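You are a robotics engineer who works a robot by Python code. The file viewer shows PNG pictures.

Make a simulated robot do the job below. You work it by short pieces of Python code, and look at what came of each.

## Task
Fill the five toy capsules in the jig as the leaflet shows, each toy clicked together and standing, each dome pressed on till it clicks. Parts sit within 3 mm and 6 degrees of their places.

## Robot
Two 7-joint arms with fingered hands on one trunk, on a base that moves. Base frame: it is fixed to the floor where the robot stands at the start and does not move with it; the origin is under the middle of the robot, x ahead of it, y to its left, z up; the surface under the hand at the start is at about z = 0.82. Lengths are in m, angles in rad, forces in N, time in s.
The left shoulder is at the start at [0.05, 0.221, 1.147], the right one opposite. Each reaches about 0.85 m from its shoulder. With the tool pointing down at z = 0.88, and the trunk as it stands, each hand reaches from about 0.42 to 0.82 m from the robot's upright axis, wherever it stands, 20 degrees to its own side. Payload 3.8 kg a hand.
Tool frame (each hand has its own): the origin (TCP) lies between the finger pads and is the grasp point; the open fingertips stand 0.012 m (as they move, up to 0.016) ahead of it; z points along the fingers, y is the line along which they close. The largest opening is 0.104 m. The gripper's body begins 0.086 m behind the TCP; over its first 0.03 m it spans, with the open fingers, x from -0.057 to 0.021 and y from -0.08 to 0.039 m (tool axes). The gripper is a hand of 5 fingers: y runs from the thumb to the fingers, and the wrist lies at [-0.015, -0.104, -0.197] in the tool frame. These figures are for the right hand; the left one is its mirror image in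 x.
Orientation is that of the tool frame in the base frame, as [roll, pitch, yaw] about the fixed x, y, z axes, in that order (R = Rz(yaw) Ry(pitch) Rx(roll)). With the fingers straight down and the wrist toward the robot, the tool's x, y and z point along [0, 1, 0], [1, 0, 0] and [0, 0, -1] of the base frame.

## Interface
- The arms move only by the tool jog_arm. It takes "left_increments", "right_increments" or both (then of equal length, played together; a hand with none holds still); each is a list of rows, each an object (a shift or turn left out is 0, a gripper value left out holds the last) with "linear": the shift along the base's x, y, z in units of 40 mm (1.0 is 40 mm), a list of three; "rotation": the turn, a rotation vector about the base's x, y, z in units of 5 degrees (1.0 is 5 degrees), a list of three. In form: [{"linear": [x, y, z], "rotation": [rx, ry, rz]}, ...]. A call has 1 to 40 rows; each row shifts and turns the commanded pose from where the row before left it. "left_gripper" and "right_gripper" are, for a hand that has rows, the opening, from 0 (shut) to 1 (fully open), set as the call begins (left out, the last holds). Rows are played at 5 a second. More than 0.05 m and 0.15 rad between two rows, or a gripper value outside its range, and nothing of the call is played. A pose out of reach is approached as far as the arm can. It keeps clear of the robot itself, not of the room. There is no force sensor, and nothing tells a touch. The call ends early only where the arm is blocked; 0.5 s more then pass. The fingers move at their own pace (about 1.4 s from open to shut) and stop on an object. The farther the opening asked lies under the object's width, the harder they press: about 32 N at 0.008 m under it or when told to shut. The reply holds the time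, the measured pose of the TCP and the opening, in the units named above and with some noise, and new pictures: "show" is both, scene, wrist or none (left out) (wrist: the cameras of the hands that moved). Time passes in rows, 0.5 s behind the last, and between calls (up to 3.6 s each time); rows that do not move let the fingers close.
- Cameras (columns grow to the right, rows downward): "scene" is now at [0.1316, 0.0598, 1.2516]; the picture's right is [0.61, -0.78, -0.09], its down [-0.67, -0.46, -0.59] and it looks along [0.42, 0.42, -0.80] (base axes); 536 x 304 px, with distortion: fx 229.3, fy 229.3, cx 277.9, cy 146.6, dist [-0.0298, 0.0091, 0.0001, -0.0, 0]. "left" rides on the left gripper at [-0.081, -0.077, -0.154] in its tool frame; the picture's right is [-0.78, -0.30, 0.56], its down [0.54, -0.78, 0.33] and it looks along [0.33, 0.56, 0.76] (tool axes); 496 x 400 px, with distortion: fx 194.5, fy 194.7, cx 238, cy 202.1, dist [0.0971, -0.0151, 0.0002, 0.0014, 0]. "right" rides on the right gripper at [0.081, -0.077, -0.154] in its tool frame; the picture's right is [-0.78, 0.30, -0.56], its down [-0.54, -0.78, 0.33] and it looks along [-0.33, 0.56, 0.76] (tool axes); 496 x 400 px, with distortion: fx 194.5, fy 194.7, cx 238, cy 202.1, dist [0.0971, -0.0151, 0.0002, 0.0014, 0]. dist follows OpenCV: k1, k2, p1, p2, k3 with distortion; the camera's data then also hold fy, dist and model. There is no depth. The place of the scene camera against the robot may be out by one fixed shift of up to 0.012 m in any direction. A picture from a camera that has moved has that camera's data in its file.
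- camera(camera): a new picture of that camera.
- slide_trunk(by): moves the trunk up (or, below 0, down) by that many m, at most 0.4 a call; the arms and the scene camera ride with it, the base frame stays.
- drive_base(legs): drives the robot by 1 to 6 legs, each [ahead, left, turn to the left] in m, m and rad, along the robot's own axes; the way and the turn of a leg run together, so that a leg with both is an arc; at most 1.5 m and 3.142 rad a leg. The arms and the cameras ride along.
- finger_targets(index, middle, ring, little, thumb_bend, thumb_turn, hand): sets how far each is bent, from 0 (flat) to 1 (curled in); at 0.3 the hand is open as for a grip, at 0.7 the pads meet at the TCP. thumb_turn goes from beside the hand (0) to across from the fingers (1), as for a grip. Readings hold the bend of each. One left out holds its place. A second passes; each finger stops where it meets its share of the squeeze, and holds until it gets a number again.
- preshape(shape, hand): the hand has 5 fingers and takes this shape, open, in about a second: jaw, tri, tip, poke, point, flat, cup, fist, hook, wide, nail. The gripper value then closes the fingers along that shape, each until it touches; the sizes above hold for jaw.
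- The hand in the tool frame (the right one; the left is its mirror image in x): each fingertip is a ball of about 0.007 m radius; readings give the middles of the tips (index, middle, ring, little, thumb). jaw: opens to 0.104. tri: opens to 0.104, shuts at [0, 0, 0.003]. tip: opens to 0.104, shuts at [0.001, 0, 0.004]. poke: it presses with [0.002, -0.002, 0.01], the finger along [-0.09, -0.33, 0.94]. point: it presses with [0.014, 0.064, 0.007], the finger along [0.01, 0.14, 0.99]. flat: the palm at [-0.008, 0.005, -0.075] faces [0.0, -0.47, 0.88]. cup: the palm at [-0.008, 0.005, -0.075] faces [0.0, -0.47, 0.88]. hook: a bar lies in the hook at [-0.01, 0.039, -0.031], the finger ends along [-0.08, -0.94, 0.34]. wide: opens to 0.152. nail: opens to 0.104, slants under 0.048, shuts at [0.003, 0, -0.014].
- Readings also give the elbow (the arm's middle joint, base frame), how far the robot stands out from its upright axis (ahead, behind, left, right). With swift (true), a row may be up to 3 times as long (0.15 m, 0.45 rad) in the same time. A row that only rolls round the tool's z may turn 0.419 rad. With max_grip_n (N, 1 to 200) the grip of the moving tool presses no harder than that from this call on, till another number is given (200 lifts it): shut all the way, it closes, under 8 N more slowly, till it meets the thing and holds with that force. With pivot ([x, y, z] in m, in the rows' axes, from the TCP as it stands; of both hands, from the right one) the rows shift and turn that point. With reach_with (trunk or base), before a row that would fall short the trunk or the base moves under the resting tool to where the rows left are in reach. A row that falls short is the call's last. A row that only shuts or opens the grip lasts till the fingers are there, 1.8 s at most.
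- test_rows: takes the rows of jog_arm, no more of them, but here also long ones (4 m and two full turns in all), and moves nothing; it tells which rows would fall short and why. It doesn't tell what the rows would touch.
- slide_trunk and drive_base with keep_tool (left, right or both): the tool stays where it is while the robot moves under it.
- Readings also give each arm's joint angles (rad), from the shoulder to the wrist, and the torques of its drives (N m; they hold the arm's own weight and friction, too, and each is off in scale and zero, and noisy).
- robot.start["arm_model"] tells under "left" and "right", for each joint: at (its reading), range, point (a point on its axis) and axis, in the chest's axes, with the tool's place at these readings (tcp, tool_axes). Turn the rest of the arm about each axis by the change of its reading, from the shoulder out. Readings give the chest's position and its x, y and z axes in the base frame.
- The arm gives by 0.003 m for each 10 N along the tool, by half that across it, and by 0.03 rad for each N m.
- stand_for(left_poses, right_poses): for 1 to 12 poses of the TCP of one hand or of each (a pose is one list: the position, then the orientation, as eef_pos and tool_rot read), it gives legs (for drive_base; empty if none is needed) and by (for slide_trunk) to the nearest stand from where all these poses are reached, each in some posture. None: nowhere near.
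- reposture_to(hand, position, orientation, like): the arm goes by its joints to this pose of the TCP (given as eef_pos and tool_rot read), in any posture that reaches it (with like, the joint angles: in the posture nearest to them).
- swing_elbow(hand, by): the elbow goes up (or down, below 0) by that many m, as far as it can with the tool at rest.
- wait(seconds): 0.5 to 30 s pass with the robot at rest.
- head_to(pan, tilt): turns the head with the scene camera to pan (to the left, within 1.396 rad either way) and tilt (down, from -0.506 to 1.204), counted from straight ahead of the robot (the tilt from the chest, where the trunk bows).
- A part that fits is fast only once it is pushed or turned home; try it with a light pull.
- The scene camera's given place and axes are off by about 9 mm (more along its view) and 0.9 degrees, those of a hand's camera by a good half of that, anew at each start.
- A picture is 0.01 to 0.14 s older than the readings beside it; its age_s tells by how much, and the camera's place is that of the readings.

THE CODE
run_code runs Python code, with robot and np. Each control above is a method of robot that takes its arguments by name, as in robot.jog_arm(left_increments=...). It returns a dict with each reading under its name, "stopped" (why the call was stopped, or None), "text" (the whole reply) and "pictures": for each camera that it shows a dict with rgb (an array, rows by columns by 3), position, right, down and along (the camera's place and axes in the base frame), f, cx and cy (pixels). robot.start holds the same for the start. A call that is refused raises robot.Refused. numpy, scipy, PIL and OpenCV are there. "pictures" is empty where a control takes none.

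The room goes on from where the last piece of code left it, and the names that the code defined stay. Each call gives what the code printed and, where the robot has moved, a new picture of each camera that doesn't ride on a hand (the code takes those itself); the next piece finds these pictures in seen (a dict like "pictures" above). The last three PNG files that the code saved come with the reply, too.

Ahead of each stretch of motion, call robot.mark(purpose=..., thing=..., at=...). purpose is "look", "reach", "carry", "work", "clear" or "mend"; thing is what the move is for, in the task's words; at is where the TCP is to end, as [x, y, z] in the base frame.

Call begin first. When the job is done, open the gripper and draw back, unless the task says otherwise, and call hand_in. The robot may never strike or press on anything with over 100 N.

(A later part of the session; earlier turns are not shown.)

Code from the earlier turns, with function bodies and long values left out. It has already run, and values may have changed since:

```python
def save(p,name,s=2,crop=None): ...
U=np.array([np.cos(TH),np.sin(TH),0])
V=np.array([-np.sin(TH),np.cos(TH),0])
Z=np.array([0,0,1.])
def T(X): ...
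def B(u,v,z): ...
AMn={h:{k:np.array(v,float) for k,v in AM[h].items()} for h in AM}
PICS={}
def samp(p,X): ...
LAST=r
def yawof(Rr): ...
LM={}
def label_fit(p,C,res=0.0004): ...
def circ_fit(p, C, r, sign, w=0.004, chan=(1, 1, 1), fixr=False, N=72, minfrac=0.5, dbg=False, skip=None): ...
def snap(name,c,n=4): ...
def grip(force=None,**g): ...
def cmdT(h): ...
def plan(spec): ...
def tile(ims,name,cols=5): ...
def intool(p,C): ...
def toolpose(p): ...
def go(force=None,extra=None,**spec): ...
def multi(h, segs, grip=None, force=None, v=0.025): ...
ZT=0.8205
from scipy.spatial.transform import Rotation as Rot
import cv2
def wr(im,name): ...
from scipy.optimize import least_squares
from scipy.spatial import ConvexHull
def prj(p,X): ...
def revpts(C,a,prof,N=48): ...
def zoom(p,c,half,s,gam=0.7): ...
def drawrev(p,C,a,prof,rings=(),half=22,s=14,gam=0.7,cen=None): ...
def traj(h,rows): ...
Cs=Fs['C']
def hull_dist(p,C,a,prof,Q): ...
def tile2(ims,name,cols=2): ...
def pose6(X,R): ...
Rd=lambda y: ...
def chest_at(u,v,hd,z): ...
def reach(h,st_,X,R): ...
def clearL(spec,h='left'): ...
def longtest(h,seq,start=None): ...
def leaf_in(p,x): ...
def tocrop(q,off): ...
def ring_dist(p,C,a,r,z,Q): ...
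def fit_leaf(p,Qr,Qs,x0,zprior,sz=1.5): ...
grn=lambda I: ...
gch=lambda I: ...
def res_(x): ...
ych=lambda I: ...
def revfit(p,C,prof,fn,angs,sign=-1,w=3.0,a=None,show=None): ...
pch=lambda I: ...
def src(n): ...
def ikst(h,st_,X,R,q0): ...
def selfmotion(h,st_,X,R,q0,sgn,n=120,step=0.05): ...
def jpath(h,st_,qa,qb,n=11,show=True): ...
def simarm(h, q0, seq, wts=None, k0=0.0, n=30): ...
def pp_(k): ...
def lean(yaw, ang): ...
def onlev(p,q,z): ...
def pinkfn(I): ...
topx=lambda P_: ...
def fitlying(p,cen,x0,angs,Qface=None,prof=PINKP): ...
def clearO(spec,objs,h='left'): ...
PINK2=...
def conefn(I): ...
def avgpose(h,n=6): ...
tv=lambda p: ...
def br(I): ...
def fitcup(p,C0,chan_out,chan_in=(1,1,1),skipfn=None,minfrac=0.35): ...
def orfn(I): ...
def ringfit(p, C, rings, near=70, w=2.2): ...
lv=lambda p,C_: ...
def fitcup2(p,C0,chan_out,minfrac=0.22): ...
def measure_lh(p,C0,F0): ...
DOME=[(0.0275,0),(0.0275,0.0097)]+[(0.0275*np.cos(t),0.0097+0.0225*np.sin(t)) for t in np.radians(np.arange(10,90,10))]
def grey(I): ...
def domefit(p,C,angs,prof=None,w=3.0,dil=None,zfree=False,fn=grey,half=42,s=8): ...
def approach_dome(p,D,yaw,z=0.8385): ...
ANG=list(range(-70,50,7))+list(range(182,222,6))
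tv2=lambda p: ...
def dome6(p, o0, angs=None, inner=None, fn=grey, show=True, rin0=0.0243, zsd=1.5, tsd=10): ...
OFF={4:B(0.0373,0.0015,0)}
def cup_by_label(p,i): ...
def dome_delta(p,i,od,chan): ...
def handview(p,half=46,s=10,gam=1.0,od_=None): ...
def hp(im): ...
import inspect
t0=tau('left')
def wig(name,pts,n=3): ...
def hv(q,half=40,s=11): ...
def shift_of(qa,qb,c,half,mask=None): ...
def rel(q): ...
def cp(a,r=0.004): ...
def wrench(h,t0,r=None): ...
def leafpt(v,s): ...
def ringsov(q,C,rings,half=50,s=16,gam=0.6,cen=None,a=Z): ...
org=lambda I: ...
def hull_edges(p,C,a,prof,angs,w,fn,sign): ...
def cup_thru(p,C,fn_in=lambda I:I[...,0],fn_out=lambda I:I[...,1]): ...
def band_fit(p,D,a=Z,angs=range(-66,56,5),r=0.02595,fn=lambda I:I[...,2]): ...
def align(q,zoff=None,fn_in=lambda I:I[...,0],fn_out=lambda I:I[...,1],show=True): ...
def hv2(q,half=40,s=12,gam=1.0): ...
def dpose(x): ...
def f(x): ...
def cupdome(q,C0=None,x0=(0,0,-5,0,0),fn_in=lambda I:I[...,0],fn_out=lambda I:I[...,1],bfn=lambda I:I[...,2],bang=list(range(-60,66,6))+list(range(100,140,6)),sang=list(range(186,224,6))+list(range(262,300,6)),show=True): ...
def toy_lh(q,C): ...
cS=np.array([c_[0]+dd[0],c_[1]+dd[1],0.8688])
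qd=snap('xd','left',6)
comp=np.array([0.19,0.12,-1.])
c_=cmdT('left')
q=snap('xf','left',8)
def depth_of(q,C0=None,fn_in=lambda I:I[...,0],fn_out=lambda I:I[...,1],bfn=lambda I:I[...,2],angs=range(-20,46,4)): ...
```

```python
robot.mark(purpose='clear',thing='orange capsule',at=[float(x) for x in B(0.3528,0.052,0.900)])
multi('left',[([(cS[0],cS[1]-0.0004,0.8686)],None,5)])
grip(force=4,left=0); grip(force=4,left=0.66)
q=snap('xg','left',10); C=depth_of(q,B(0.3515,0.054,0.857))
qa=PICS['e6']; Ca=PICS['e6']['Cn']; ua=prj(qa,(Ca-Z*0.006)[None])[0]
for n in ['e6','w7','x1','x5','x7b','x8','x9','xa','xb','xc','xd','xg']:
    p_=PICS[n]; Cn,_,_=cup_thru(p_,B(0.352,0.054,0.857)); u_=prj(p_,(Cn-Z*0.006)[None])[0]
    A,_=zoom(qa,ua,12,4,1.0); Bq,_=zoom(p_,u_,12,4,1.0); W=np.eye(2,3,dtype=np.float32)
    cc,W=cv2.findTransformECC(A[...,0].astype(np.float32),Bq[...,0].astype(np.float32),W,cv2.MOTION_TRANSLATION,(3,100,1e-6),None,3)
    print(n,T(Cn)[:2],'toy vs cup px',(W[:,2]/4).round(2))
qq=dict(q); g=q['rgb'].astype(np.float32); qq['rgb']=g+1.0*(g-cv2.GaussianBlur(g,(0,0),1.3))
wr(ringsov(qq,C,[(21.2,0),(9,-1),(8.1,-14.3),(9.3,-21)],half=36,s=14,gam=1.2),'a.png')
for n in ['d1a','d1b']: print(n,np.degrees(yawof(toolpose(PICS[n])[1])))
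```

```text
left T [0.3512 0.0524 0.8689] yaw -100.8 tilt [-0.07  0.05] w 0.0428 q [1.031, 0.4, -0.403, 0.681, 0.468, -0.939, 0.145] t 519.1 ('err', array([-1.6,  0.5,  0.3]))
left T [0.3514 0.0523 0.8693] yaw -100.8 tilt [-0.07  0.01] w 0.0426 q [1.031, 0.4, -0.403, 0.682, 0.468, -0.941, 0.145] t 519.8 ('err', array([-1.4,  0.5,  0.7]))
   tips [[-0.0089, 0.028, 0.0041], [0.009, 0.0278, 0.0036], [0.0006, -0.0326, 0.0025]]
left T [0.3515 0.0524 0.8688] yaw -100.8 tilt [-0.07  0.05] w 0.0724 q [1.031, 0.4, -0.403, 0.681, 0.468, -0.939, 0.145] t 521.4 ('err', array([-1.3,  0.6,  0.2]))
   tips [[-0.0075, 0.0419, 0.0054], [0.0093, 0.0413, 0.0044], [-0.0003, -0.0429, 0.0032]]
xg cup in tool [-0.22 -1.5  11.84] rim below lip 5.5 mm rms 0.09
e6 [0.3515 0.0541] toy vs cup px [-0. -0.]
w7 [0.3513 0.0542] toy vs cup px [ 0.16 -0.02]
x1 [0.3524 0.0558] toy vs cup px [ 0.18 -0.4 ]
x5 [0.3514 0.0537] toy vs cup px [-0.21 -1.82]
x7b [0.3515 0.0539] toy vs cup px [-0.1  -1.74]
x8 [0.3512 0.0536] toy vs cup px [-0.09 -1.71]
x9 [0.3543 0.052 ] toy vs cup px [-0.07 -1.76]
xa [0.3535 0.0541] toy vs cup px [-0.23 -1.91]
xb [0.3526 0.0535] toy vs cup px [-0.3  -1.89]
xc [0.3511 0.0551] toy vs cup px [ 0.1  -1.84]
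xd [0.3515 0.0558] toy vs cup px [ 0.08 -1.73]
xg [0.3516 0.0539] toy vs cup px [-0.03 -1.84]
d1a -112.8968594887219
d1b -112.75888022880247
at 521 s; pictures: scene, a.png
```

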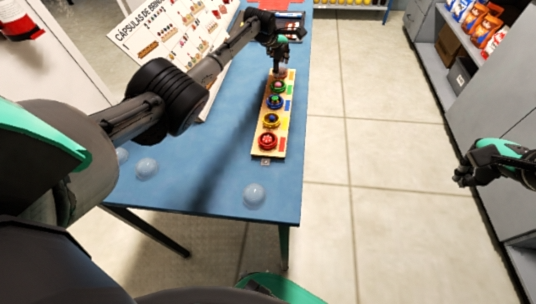

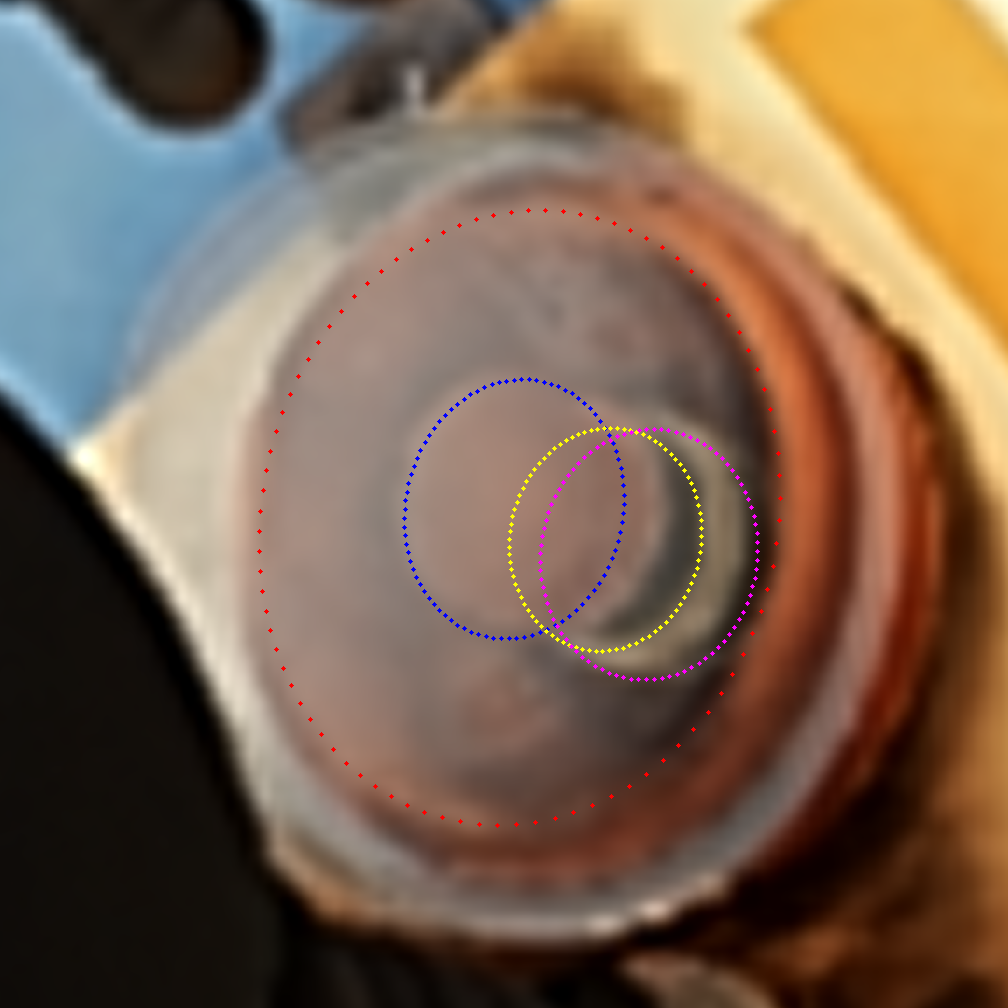

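```python
def Rpick(yaw,al=-8): return Rd(yaw)@Rot.from_euler('y',al,degrees=True).as_matrix()
ODP=np.array([1.55,-1.1,18.4])/1000
D2=B(0.652,0.462,ZT); Rp=Rpick(-112)
hov=T(D2-Rp@ODP); hov[2]=0.878; print(hov, Rp.T@Z)
c_=cmdT('left')
spec=dict(left=dict(wps=[(c_[0],c_[1],0.912),(0.40,0.20,0.918),(0.58,0.42,0.90),tuple(hov)],R=Rp,grip=0.72,v=0.04,blend=0.04,rs=(0.15,0.95)))
clearL(spec)
pl_=plan({k:dict(v) for k,v in spec.items()}); print(len(pl_['left'][0])); print(robot.test_rows(left_increments=pl_['left'][0])['text'][:300])
for p_,R_ in list(traj('left',pl_['left'][0]))[:6]: print(T(p_))
```

```text
[0.6525 0.4606 0.878 ] [-0.1392  0.     -0.9903]
leaflet clearance mm [178, 183, 194, 190, 181, 171, 161, 141, 117, 94, 74, 56, 49, 58, 73, 90, 106, 113]
17
every row is in reach
left fingertips at the last pose, as now bent (base frame): [[0.46, 0.603, 0.873], [0.477, 0.602, 0.872], [0.504, 0.648, 0.93], [0.517, 0.649, 0.934], [0.474, 0.687, 0.874]]
[0.3528 0.0518 0.8686]
[0.3528 0.0518 0.88  ]
[0.3537 0.0545 0.9039]
[0.3627 0.0829 0.9133]
[0.3742 0.119  0.9147]
[0.3857 0.1552 0.9162]
at 521 s; pictures: scene
```

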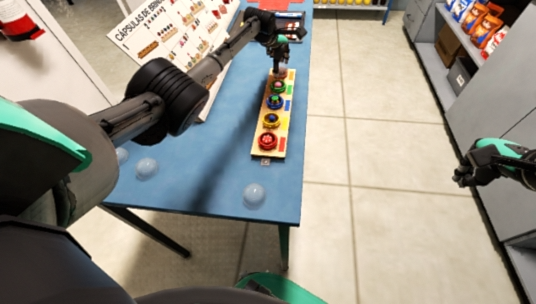

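```python
robot.mark(purpose='reach',thing='second dome',at=[float(x) for x in D2-Rp@ODP])
go(**spec)
p=snap('d2a','left',6)
D2,im=domefit(p,D2,list(range(-130,60,8))+list(range(185,230,8))); wr(im,'a.png'); save(p,'b.png',2)
```

```text
left T [0.6503 0.4623 0.8771] yaw -112.4 tilt [-7.44  2.91] w 0.078 q [-0.855, 0.393, 1.035, 2.107, 1.389, -1.176, -0.546] t 525.3 ('err', array([-2.2,  1.7, -0.9]))
dome [0.6498 0.4604 0.8205] tool [0.0081 0.0018 0.056 ] rms 0.19 dil 0.23
at 525 s; pictures: scene, a.png, b.png
```

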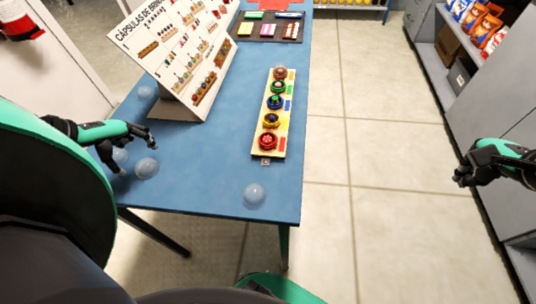

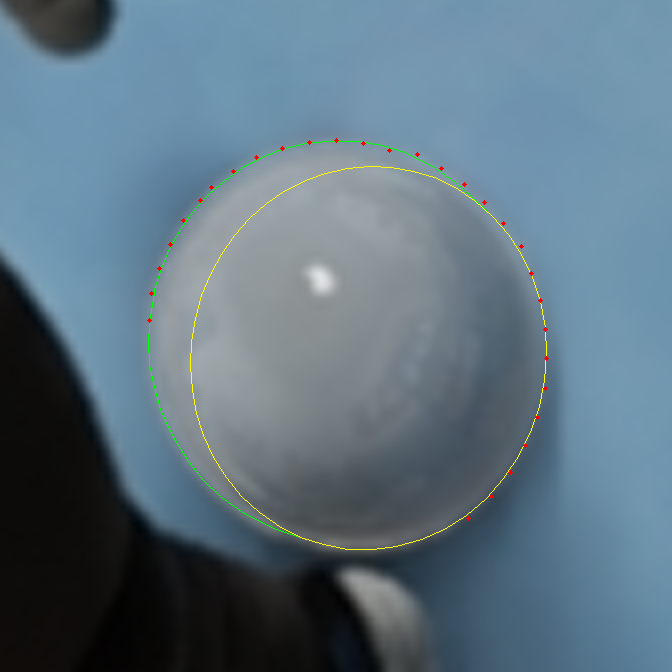

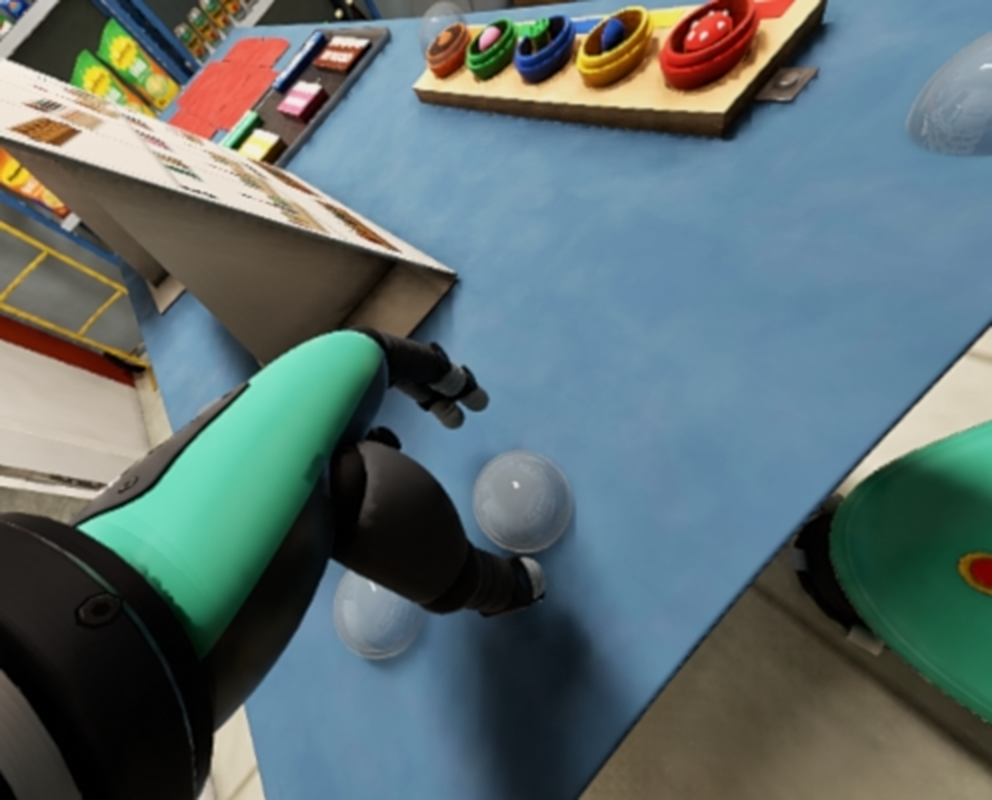

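```python
def down_on(p,D,odp=ODP):
    t_,R_t=toolpose(p); c_=cmdT('left'); tg=D-R_t@odp; dxy=T(tg-t_); z=T(tg)[2]
    return go(left=dict(wps=[(c_[0]+dxy[0],c_[1]+dxy[1],0.862),(c_[0]+dxy[0],c_[1]+dxy[1],z-0.0005)],v=0.011,grip=0.64,blend=0.015))
down_on(p,D2)
p=snap('d2b','left',6)
D2b,im=domefit(p,D2,list(range(-75,55,8))+list(range(185,225,8))); wr(im,'a.png')
```

```text
left T [0.6502 0.458  0.8377] yaw -112.6 tilt [-7.42  2.95] w 0.0687 q [-0.817, 0.387, 0.944, 2.026, 1.347, -1.112, -0.607] t 526.9 ('err', array([-2.3,  0.6, -0.8]))
dome [0.6497 0.4602 0.8205] tool [ 0.0012 -0.0019  0.0172] rms 0.2 dil 0.43
at 527 s; pictures: scene, a.png
```

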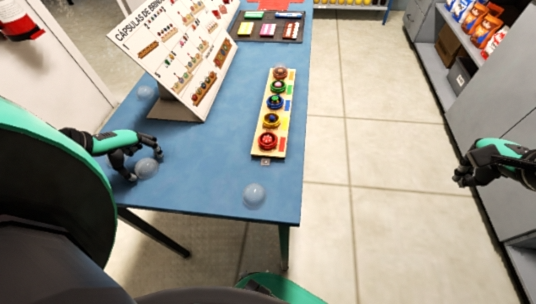

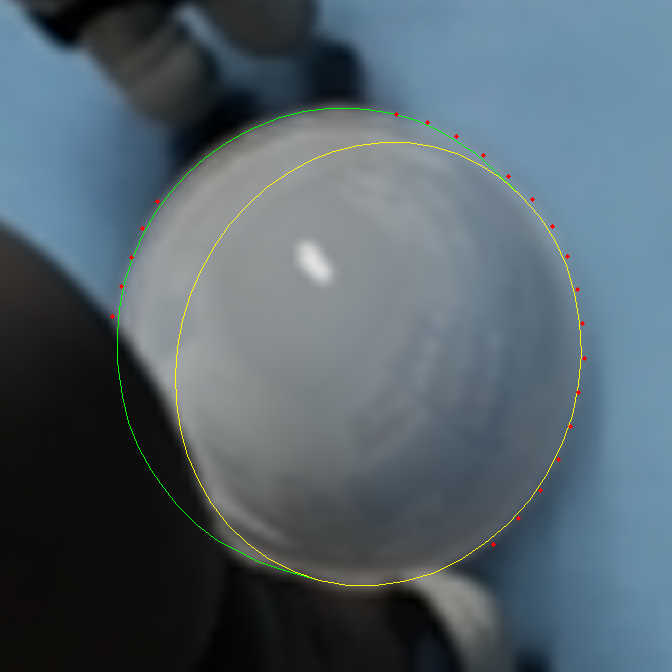

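```python
def dome7(p,o0,t0_=(-8,0),angs=None,inner=None,fn=grey,rin0=0.02436,zsd=0.8,tsd=4):
    t_,R_t=toolpose(p); angs=angs or ANG
    x=np.array([*(np.array(o0)*1000),*t0_,rin0*1000,0.17])
    def pose(x):
        a=np.array([np.tan(np.radians(x[3])),np.tan(np.radians(x[4])),-1.]); a/=np.linalg.norm(a); return t_+R_t@(x[:3]/1000),R_t@a
    for it,w in enumerate((2.2,1.8,1.5)):
        C,a=pose(x)
        Q=hull_edges(p,C,a,DOME,angs,w,fn,-1)
        Qi=hull_edges(p,C,a,[(x[5]/1000,0)],inner or list(range(-130,45,7))+list(range(160,230,7)),w,lambda I:I.mean(-1),1)
        def f(x):
            C,a=pose(x)
            return np.r_[hull_dist(p,C,a,DOME,Q)-x[6],hull_dist(p,C,a,[(x[5]/1000,0)],Qi),(x[2]-o0[2]*1000)/zsd*0.5,(x[3:5]-t0_)/tsd*0.5,(x[6]-0.2)/0.15*0.3,(x[5]-rin0*1000)/0.3*0.3]
        s_=least_squares(f,x,loss='soft_l1',f_scale=0.3,jac='3-point'); x=s_.x
    C,a=pose(x); print('in tool',x[:3].round(2),'tilt x,y deg',x[3:5].round(1),'rin %.2f dil %.2f'%(x[5],x[6]),'rms',s_.fun.std().round(2),'T',T(C))
    c=prj(p,(C+a*0.005)[None])[0]
    im=drawrev(p,C,a,DOME,rings=[DOME[0],(x[5]/1000,0)],half=40,s=11,gam=1.0,cen=c)
    for y in (np.r_[Q,Qi]-c+40)*11: cv2.circle(im,tuple(np.round(y).astype(int).tolist()),2,(255,0,0),-1)
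    return x,im
grip(force=8,left=0)
pc=snap('d2c','left',6)
robot.mark(purpose='carry',thing='second dome to the green capsule',at=[float(x) for x in B(0.348,0.126,0.876)])
c_=cmdT('left')
spec=dict(left=dict(wps=[(c_[0],c_[1],0.858),(0.56,0.40,0.866),(0.475,0.30,0.870)],yaw=-104,v=0.03,blend=0.03,rs=(0.1,1)))
clearL(spec); go(**spec)
p=snap('d2d','left',10)
x,im=dome7(p,[0.0012,-0.0012,0.0182]); tile([hv(pc),im],'a.png',2)
```

```text
left T [0.6502 0.4579 0.8375] yaw -112.6 tilt [-7.41  2.94] w 0.0482 q [-0.817, 0.387, 0.942, 2.025, 1.347, -1.112, -0.607] t 528.4 ('err', array([-2.3,  0.5, -0.9]))
   tips [[-0.0085, 0.0267, 0.0053], [0.0087, 0.0291, 0.0039], [0.0004, -0.0386, 0.0028]]
leaflet clearance mm [117, 115, 106, 86, 70, 58, 48, 42, 45, 56, 67, 73]
left T [0.474  0.3009 0.8705] yaw -104.8 tilt [-0.09 -0.24] w 0.0437 q [-0.206, 0.693, 0.265, 2.063, 0.597, -1.203, 0.26] t 531.3 ('err', array([-1. ,  0.9,  0.5]))
in tool [ 1.   -2.71 18.19] tilt x,y deg [-8.  -1.6] rin 24.31 dil 0.21 rms 0.41 T [0.4756 0.3032 0.8523]
at 531 s; pictures: scene, a.png
```

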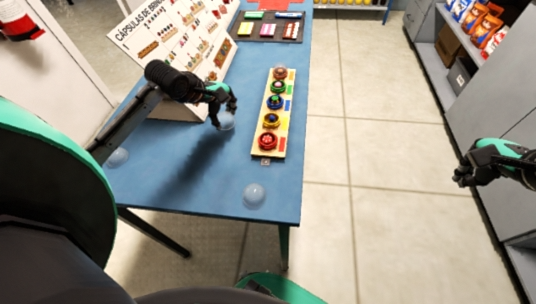

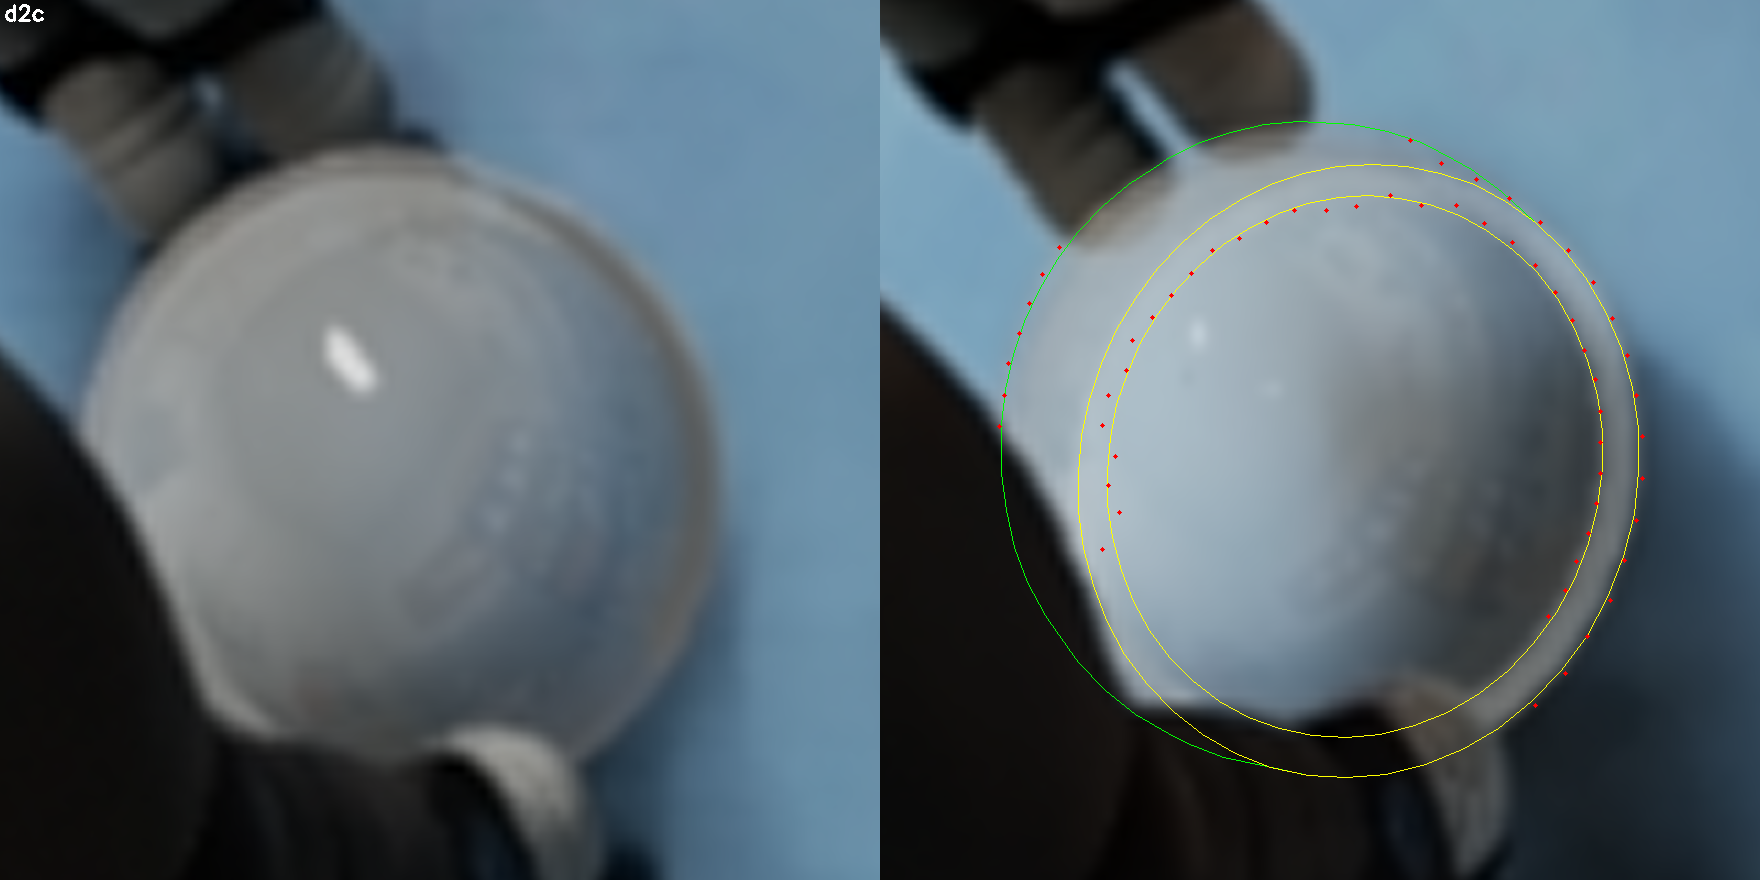

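```python
print(LAST['left_fingertips'])
od=x[:3]/1000; ot=x[3:5].copy()
print([ (round(a,2),round(b,2)) for a,b in AMn['left']['range']] if 'range' in AMn['left'] else robot.start['arm_model']['left'].keys())
for yw in (-105,-115,-125,-135):
    spec=dict(left=dict(wps=[(0.43,0.25,0.897),(0.349,0.127,0.897),(0.349,0.127,0.848)],yaw=yw,v=0.03,blend=0.02,rs=(0,0.7)))
    pl_=plan({k:dict(v) for k,v in spec.items()}); print(yw,robot.test_rows(left_increments=pl_['left'][0])['text'][:200])
```

```text
[[-0.0092, 0.0258, 0.0051], [0.009, 0.0269, 0.0032], [0.0251, -0.0038, -0.0653], [0.0375, -0.0059, -0.07], [-0.0004, -0.0344, 0.0037]]
[(np.float64(-1.15), np.float64(2.97)), (np.float64(-0.4), np.float64(2.57)), (np.float64(-2.57), np.float64(2.57)), (np.float64(0.03), np.float64(2.51)), (np.float64(-2.86), np.float64(2.86)), (np.float64(-2.01), np.float64(2.01)), (np.float64(-3.0), np.float64(3.0))]
-105 every row is in reach
left fingertips at the last pose, as now bent (base frame): [[0.282, 0.204, 0.843], [0.3, 0.204, 0.843], [0.315, 0.237, 0.912], [0.327, 0.239, 0.917], [0.288, 0.266, 0.844]]
-115 every row is in reach
left fingertips at the last pose, as now bent (base frame): [[0.278, 0.206, 0.843], [0.296, 0.203, 0.843], [0.315, 0.233, 0.912], [0.328, 0.232, 0.917], [0.294, 0.266, 0.844]]
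-125 every row is in reach
left fingertips at the last pose, as now bent (base frame): [[0.274, 0.209, 0.843], [0.291, 0.202, 0.843], [0.315, 0.228, 0.912], [0.327, 0.226, 0.917], [0.3, 0.264, 0.844]]
-135 every row is in reach
left fingertips at the last pose, as now bent (base frame): [[0.27, 0.212, 0.843], [0.286, 0.203, 0.843], [0.315, 0.224, 0.912], [0.326, 0.219, 0.917], [0.306, 0.262, 0.844]]
at 531 s; pictures: scene
```

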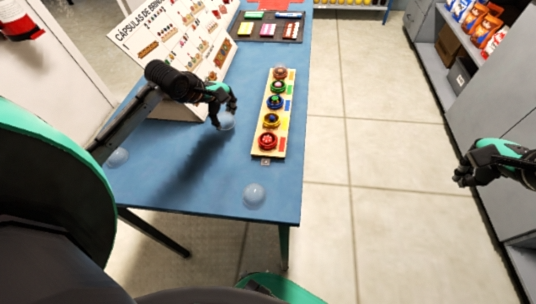

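```python
def hookgeo(R_t):
    a=np.array([np.tan(np.radians(ot[0])),np.tan(np.radians(ot[1])),-1.]); a=R_t@(a/np.linalg.norm(a))
    s=-np.r_[a[:2],0]; s/=np.linalg.norm(s); return a,s,np.cross(Z,s)
def over(Cxy,yaw,zc,back=0.0015):
    R_=Rd(yaw); a,s,pp=hookgeo(R_); return T(B(Cxy[0],Cxy[1],zc)-back*s-R_@od)
FREE=np.array([-0.0010,0.0005,0.0])
yw=-125; tg=over((0.3488,0.1266),yw,0.8637)-FREE; print(tg)
spec=dict(left=dict(wps=[(0.44,0.255,0.897),(tg[0],tg[1],0.899),tuple(tg)],yaw=yw,v=0.028,blend=0.012,rs=(0,0.7)))
clearL(spec)
pl_=plan({k:dict(v) for k,v in spec.items()})
for p_,R_ in traj('left',pl_['left'][0]): print(T(p_))
```

```text
[0.3464 0.1255 0.8819]
leaflet clearance mm [73, 79, 91, 108, 123, 137, 150, 163, 177, 191, 192, 188]
[0.475 0.3   0.87 ]
[0.4706 0.2943 0.8734]
[0.4602 0.281  0.8814]
[0.4454 0.262  0.8928]
[0.4301 0.2413 0.8972]
[0.4145 0.2197 0.8975]
[0.3989 0.1981 0.8979]
[0.3832 0.1765 0.8982]
[0.3676 0.1549 0.8985]
[0.352  0.1333 0.8989]
[0.3464 0.1255 0.8899]
[0.3464 0.1255 0.8819]
at 531 s; pictures: none, as the robot has not moved
```

```python
go(**spec)
FN={3:(lambda I:I[...,1],lambda I:I[...,0]),2:(lambda I:I[...,2],lambda I:I[...,0]),1:(lambda I:I[...,0],lambda I:I[...,2]),0:(lambda I:I[...,0],lambda I:I[...,1])}
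def hookview(q,i,C0,zt=None):
    t_,R_t=toolpose(q); dz=0 if zt is None else t_[2]-zt
    C0=np.r_[C0[:2],0.857+dz]; C,s_,Q=cup_thru(q,C0,*FN[i]); a,s,pp=hookgeo(R_t); D=t_+R_t@od; d=(C-D)*1000
    print(q['name'],'cup',T(C)[:2],'rms %.2f dil %.2f'%(s_.fun.std(),s_.x[2]),'| cup-dome along %.2f across %.2f, rim centre over lip %.1f'%(d@s,d@pp,-d[2]),'s',T(s)[:2].round(2),'p',T(pp)[:2].round(2))
    c=prj(q,(C+Z*0.001)[None])[0]
    qq=dict(q); g=q['rgb'].astype(np.float32); qq['rgb']=g+1.0*(g-cv2.GaussianBlur(g,(0,0),1.3))
    im=ringsov(qq,C,[(21.2,0),(24.3,0),(24.3,-7),(27.5,-7)],half=40,s=12,gam=1.0,cen=c)
    for y in (Q-c+40)*12: cv2.circle(im,tuple(np.round(y).astype(int).tolist()),3,(0,255,0),-1)
    im2=drawrev(qq,D,a,DOME,rings=[DOME[0],(0.0244,0)],half=40,s=12,gam=1.0,cen=c)
    return C,d@s,d@pp,T(s),T(pp),[im,im2]
q=snap('g1','left',10)
Cg,al,ac,sT,pT,ims=hookview(q,3,B(0.3488,0.1266,0.857)); hookview(q,3,Cg,cmdT('left')[2]); tile(ims,'a.png',2)
```

```text
left T [0.345  0.1256 0.8819] yaw -125.6 tilt [-0.12  0.17] w 0.0437 q [0.744, 0.541, -0.279, 1.171, 0.756, -1.131, -0.243] t 534.0 ('err', array([-1.4,  0.1,  0. ]))
g1 cup [0.3473 0.1281] rms 0.59 dil 0.39 | cup-dome along -0.57 across 0.54, rim centre over lip 6.7 s [ 0.69 -0.73] p [0.73 0.69]
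g1 cup [0.346  0.1279] rms 0.57 dil 0.14 | cup-dome along -1.36 across -0.63, rim centre over lip 6.7 s [ 0.69 -0.73] p [0.73 0.69]
at 534 s; pictures: scene, a.png
```

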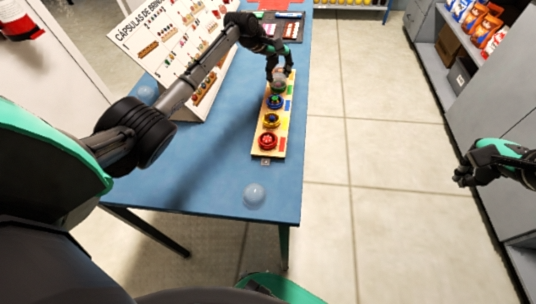

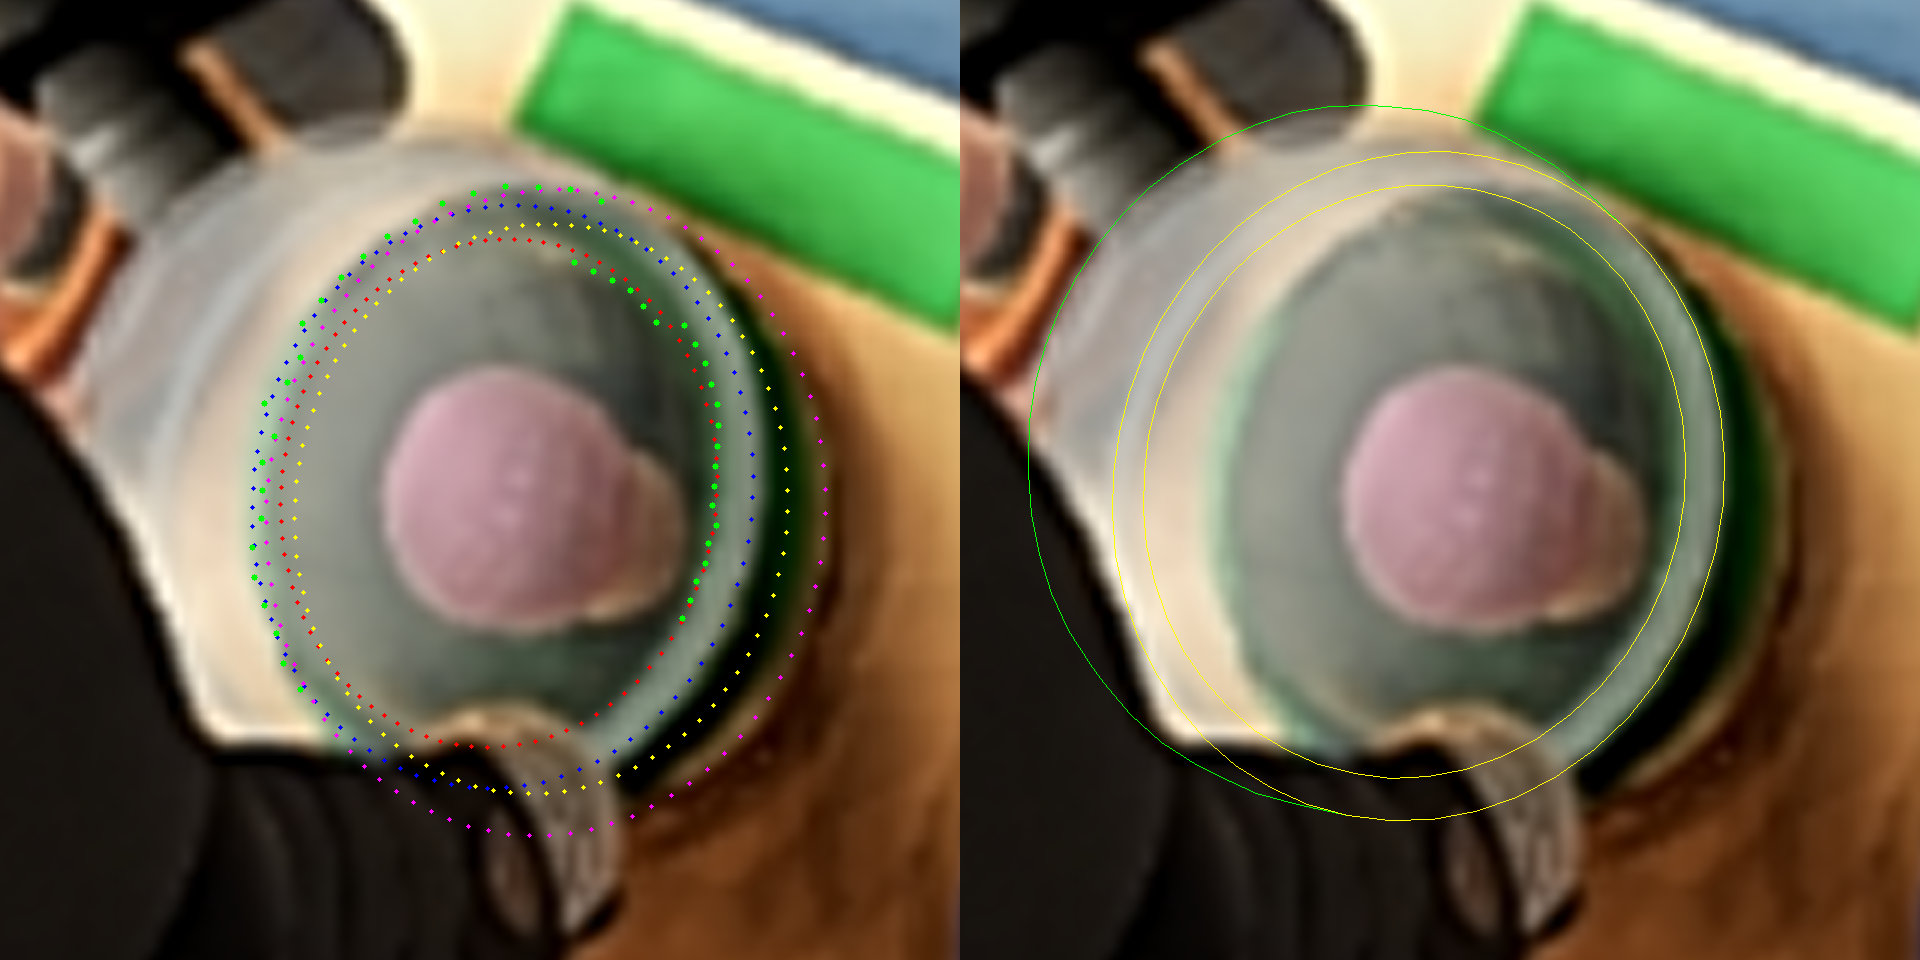

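```python
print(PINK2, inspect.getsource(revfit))
LM['l3']
offs=[];sc=[]
def silfit(p,C,prof,angs,fn,sign,w=2.5,dil=None):
    C=C.copy()
    for ww in (w,w*0.7,1.5):
        Q=hull_edges(p,C,Z,prof,angs,ww,fn,sign)
        s_=least_squares(lambda x:np.r_[hull_dist(p,C+B(x[0],x[1],0)/1000,Z,prof,Q)-x[2],(x[2]-(dil or 0))*(0.1 if dil is None else 20)],[0.,0,0],loss='soft_l1',f_scale=0.3,jac='3-point'); C=C+B(s_.x[0],s_.x[1],0)/1000
    return C,s_.x[2],s_.fun.std(),Q
for n in ['e1','e2','n1','w9b','x1','xb','xg','se']:
    p_=PICS[n]; b=circ_fit(p_,B(0.3488,0.1266,0.857),0.0212,1,w=0.003,chan=(0,1,0),minfrac=0.3,fixr=True); l=label_fit(p_,LM['l3'])
    if b is None or l is None: print(n,b is None,l is None); continue
    offs.append(b[0]-l[0]); print(n,T(b[0]),'off',T(offs[-1])*1000,np.round(l[1],4))
```

```text
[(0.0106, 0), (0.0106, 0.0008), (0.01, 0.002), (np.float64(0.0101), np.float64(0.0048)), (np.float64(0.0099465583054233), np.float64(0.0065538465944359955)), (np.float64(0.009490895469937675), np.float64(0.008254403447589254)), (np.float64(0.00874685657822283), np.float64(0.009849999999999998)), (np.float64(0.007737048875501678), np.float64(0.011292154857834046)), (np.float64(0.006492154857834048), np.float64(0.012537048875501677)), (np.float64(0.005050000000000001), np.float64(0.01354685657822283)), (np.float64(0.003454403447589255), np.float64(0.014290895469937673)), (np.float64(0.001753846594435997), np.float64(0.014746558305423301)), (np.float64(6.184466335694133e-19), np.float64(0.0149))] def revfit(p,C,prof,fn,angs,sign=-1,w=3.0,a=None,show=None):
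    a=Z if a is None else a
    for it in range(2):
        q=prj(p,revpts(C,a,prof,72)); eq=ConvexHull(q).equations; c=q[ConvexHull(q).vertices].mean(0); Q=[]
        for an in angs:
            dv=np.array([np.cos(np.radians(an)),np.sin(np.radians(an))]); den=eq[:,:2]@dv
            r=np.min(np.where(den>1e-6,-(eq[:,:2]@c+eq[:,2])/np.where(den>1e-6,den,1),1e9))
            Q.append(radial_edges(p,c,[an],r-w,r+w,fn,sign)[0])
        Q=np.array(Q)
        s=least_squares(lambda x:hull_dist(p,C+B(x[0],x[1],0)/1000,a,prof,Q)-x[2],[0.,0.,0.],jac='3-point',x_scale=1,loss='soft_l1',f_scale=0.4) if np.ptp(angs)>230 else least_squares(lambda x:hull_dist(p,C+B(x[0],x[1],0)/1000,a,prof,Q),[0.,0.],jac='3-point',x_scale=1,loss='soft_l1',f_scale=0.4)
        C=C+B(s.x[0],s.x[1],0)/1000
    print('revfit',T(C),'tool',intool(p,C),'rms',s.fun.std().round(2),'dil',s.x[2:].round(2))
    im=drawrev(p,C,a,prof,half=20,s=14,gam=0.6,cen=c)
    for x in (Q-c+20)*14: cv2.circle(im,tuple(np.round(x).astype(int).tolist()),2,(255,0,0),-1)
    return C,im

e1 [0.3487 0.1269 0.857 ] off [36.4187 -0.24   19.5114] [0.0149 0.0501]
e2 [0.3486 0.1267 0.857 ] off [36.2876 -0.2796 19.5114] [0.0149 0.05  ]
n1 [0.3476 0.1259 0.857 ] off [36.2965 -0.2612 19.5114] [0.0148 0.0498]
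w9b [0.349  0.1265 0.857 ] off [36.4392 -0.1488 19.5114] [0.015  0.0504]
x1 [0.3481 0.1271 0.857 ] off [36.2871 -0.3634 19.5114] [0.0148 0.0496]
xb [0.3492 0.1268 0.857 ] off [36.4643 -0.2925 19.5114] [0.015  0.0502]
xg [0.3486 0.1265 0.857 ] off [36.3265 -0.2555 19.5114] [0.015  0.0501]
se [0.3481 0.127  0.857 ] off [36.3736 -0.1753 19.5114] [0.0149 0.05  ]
at 534 s; pictures: none, as the robot has not moved
```

```python
OFF[3]=B(0.03636,-0.00025,0)
pinkfn=lambda I:I[...,0]-I[...,1]
sc=[]
for n in ['e1','w9b','xg','se','q5']:
    p_=PICS[n]; Cc=cup_by_label(p_,3)
    if Cc is None: Cc=circ_fit(p_,B(0.3488,0.1266,0.857),0.0212,1,w=0.003,chan=(0,1,0),minfrac=0.3,fixr=True)[0]
    S,dl,rms,Q=silfit(p_,np.r_[Cc[:2],0.849],PINK2,list(range(60,300,8)),pinkfn,-1,w=4); sc.append(S-Cc); print(n,'scoop-cup',(T(S-Cc)*1000).round(2),round(dl,2),round(rms,2))
q=PICS['g1']; t_,R_t=toolpose(q); a,s,pp=hookgeo(R_t); D=t_+R_t@od
Cl=cup_by_label(q,3); print('label',T(Cl),((Cl-D)@s*1000).round(2),((Cl-D)@pp*1000).round(2))
S,dl,rms,Q=silfit(q,np.r_[Cl[:2],0.849],PINK2,list(range(60,300,8)),pinkfn,-1,w=4); Cs=S-np.mean(sc,0); print('scoop',T(Cs),((Cs-D)@s*1000).round(2),((Cs-D)@pp*1000).round(2),dl,rms)
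qq=dict(q); g=q['rgb'].astype(np.float32); qq['rgb']=g+1.0*(g-cv2.GaussianBlur(g,(0,0),1.3))
wr(ringsov(qq,Cl,[(21.2,0),(24.3,0),(24.3,-7),(27.5,-7)],half=40,s=16,gam=0.8),'a.png')
```

```text
e1 scoop-cup [ 0.97  1.57 -8.  ] 0.58 0.13
w9b scoop-cup [ 1.21  1.52 -8.  ] 0.6 0.12
xg scoop-cup [ 0.95  1.57 -8.  ] 0.58 0.13
se scoop-cup [ 1.09  1.26 -8.  ] 0.58 0.1
q5 scoop-cup [ 0.39  1.74 -8.  ] 0.52 0.13
Traceback (most recent call last):
  File "code370", line 10, in <module>
    Cl=cup_by_label(q,3); print('label',T(Cl),((Cl-D)@s*1000).round(2),((Cl-D)@pp*1000).round(2))
                                        ~^^^^
  File "code6", line 4, in T
    def T(X): X=np.array(X,float); return np.stack([X@U,X@V,X@Z],-1)
                                                    ~^~
ValueError: matmul: Input operand 0 does not have enough dimensions (has 0, gufunc core with signature (n?,k),(k,m?)->(n?,m?) requires 1)
at 534 s; pictures: none, as the robot has not moved
```

```python
def label2(p,C,hide=None,hw=0.00745,hl=0.025):
    # edges of the label where they are free (not behind the held dome or the fingers)
    C=np.array(C,float); t_,R_t=toolpose(p)
    hull=ConvexHull(prj(p,revpts(t_+R_t@np.array([0,-0.001,0.019]),-R_t[:,2],[(r*1.06,z) for r,z in DOME],48))).equations
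    I0,_=samp(p,C[None]+np.array([[-0.003*U[0],-0.003*U[1],0]])); fg=I0[0]
    for w in (0.003,0.002,0.0015):
        E=[]
        for nrm,tan,h,L in ((U,V,hw,0.021),(-U,V,hw,0.021),(V,U,hl,0.005),(-V,U,hl,0.005)):
            for t in np.linspace(-L,L,15 if L>0.01 else 7):
                rs=np.linspace(-w,w,41); P_=C+nrm*h+tan*t+rs[:,None]*nrm; uv=prj(p,P_); I,ok=samp(p,P_)
                if not ok.all() or ((uv@hull[:,:2].T+hull[:,2]).max(1)<0).any(): continue
                a_,b_=I[:5].mean(0),I[-5:].mean(0)
                if np.linalg.norm(a_-b_)<25 or np.linalg.norm(a_-fg)>70: continue
                g=(I-a_)@(b_-a_)/((b_-a_)@(b_-a_)); k=np.argmax(g>0.5)
                if k==0: continue
                E.append((nrm@U,nrm@V,np.interp(0.5,g[k-1:k+1],rs[k-1:k+1])))
        E=np.array(E)
        s_=least_squares(lambda x:(E[:,:2]@x-E[:,2]*1000),[0.,0],loss='soft_l1',f_scale=0.2); C=C+B(*s_.x,0)/1000
    cnt=[int(((E[:,0]>.5)).sum()),int((E[:,0]<-.5).sum()),int((E[:,1]>.5).sum()),int((E[:,1]<-.5).sum())]
    return C,cnt,round(float(s_.fun.std()),2)
for n in ['e1','w9b','g1']:
    L,cnt,rms=label2(PICS[n],LM['l3']); l=label_fit(PICS[n],LM['l3']); print(n,T(L),cnt,rms,None if l is None else T(l[0]))
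Cl=np.r_[(L+OFF[3])[:2],0.857]; print('label',T(Cl),((Cl-D)@s*1000).round(2),((Cl-D)@pp*1000).round(2))
S,dl,rms,Q=silfit(q,np.r_[Cl[:2],0.849],PINK2,list(range(60,300,8)),pinkfn,-1,w=4)
for o_ in (np.mean(sc[:4],0),sc[4]):
    Cs=S-o_; print('scoop',T(Cs),((Cs-D)@s*1000).round(2),((Cs-D)@pp*1000).round(2),dl,rms)
qq=dict(q); g=q['rgb'].astype(np.float32); qq['rgb']=g+1.0*(g-cv2.GaussianBlur(g,(0,0),1.3))
wr(ringsov(qq,Cl,[(21.2,0),(24.3,0),(24.3,-7),(27.5,-7)],half=40,s=16,gam=0.8),'a.png')
```

```text
e1 [0.3121 0.1272 0.8375] [15, 15, 7, 7] 0.11 [0.3122 0.1272 0.8375]
w9b [0.3124 0.1267 0.8375] [15, 15, 7, 7] 0.14 [0.3126 0.1267 0.8375]
g1 [0.311  0.1267 0.8375] [4, 15, 7, 6] 0.14 None
label [0.3474 0.1264 0.857 ] 0.68 -0.6
scoop [0.3469 0.1269 0.857 ] 0.01 -0.61 0.33906716312082336 0.18171713237446083
scoop [0.3476 0.1266 0.857 ] 0.66 -0.3 0.33906716312082336 0.18171713237446083
at 534 s; pictures: a.png
```

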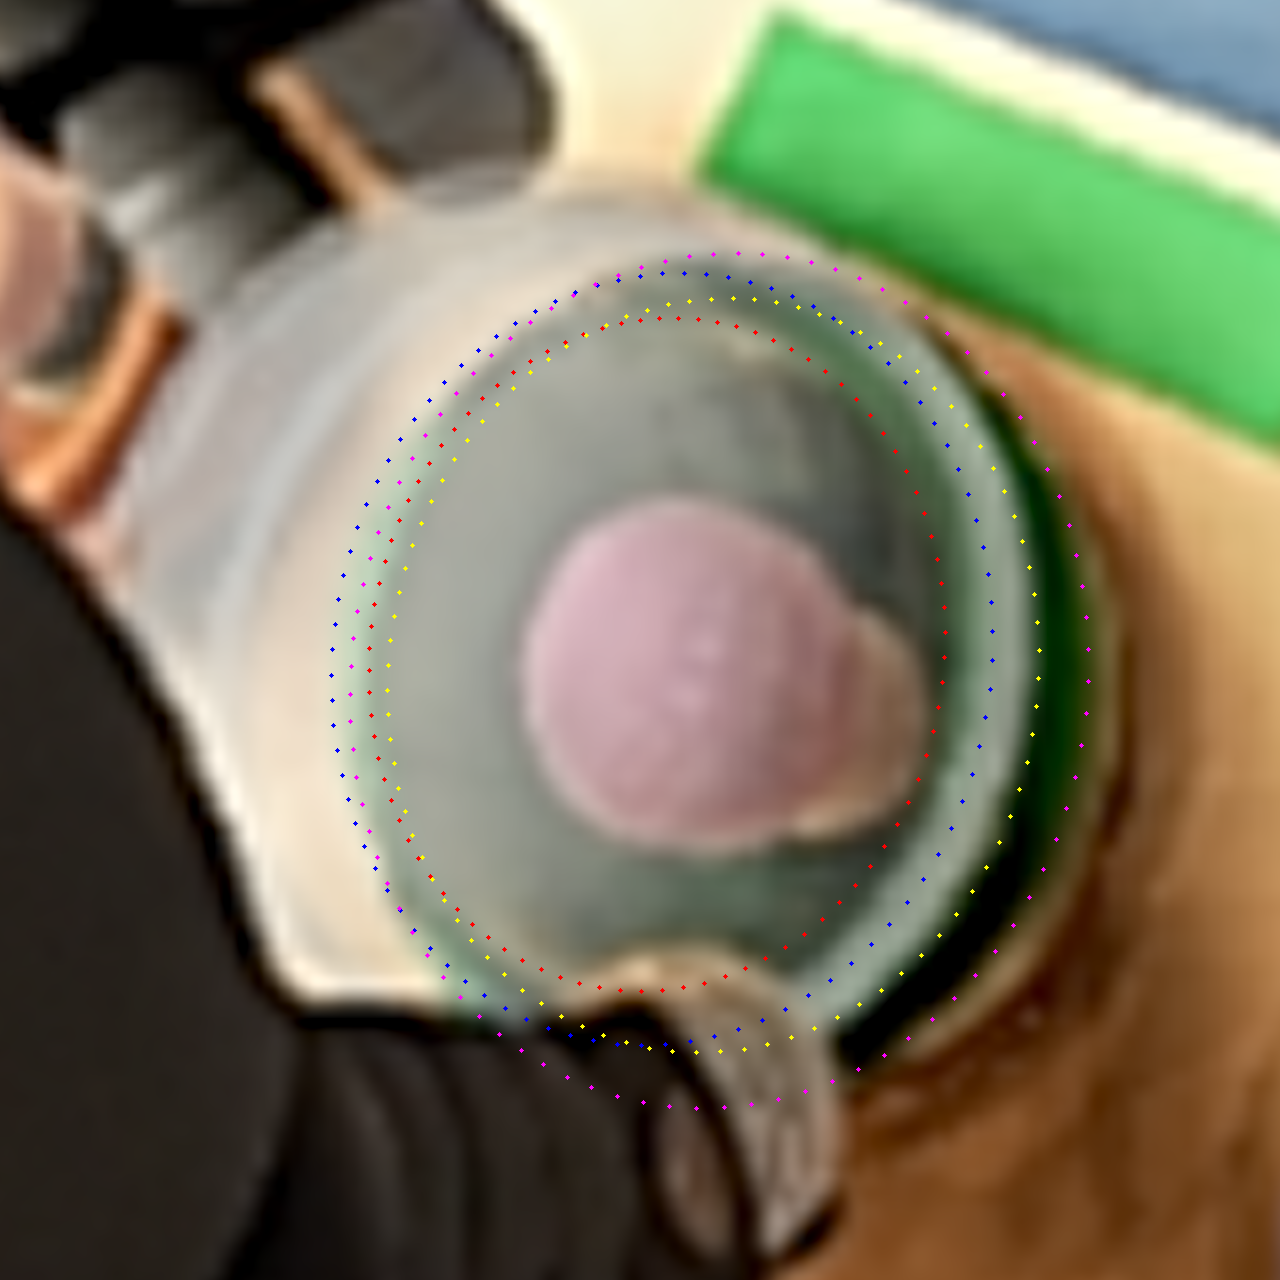

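```python
_,_,Qn=band_fit(q,D,a,angs=list(range(-50,55,6)),fn=lambda I:I[...,2])
_,_,Qf=band_fit(q,D,a,angs=list(range(175,235,6)),fn=lambda I:I[...,2]-0.7*I[...,0])
Qf=Qf
Qs=hull_edges(q,D,a,DOME,list(range(195,300,7)),2.5,lambda I:I[...,0]-I[...,2],1)
c=prj(q,(D+a*0.005)[None])[0]
im=drawrev(qq,D,a,DOME,rings=[DOME[0],(0.0244,0)],half=40,s=20,gam=1.5,cen=c)
for y in (np.r_[Qn,Qf,Qs]-c+40)*20: cv2.circle(im,tuple(np.round(y).astype(int).tolist()),3,(255,0,0),-1)
wr(im,'a.png')
p=PICS['d2d']; t2,R2=toolpose(p); a2=hookgeo(R2)[0]; g=p['rgb'].astype(np.float32); q2=dict(p); q2['rgb']=(g+1.5*(g-cv2.GaussianBlur(g,(0,0),1.5))-60)*1.5
wr(drawrev(q2,t2+R2@od,a2,DOME,rings=[DOME[0],(0.0244,0)],half=40,s=20,gam=1.0,cen=c),'b.png')
```

```text
at 534 s; pictures: a.png, b.png
```

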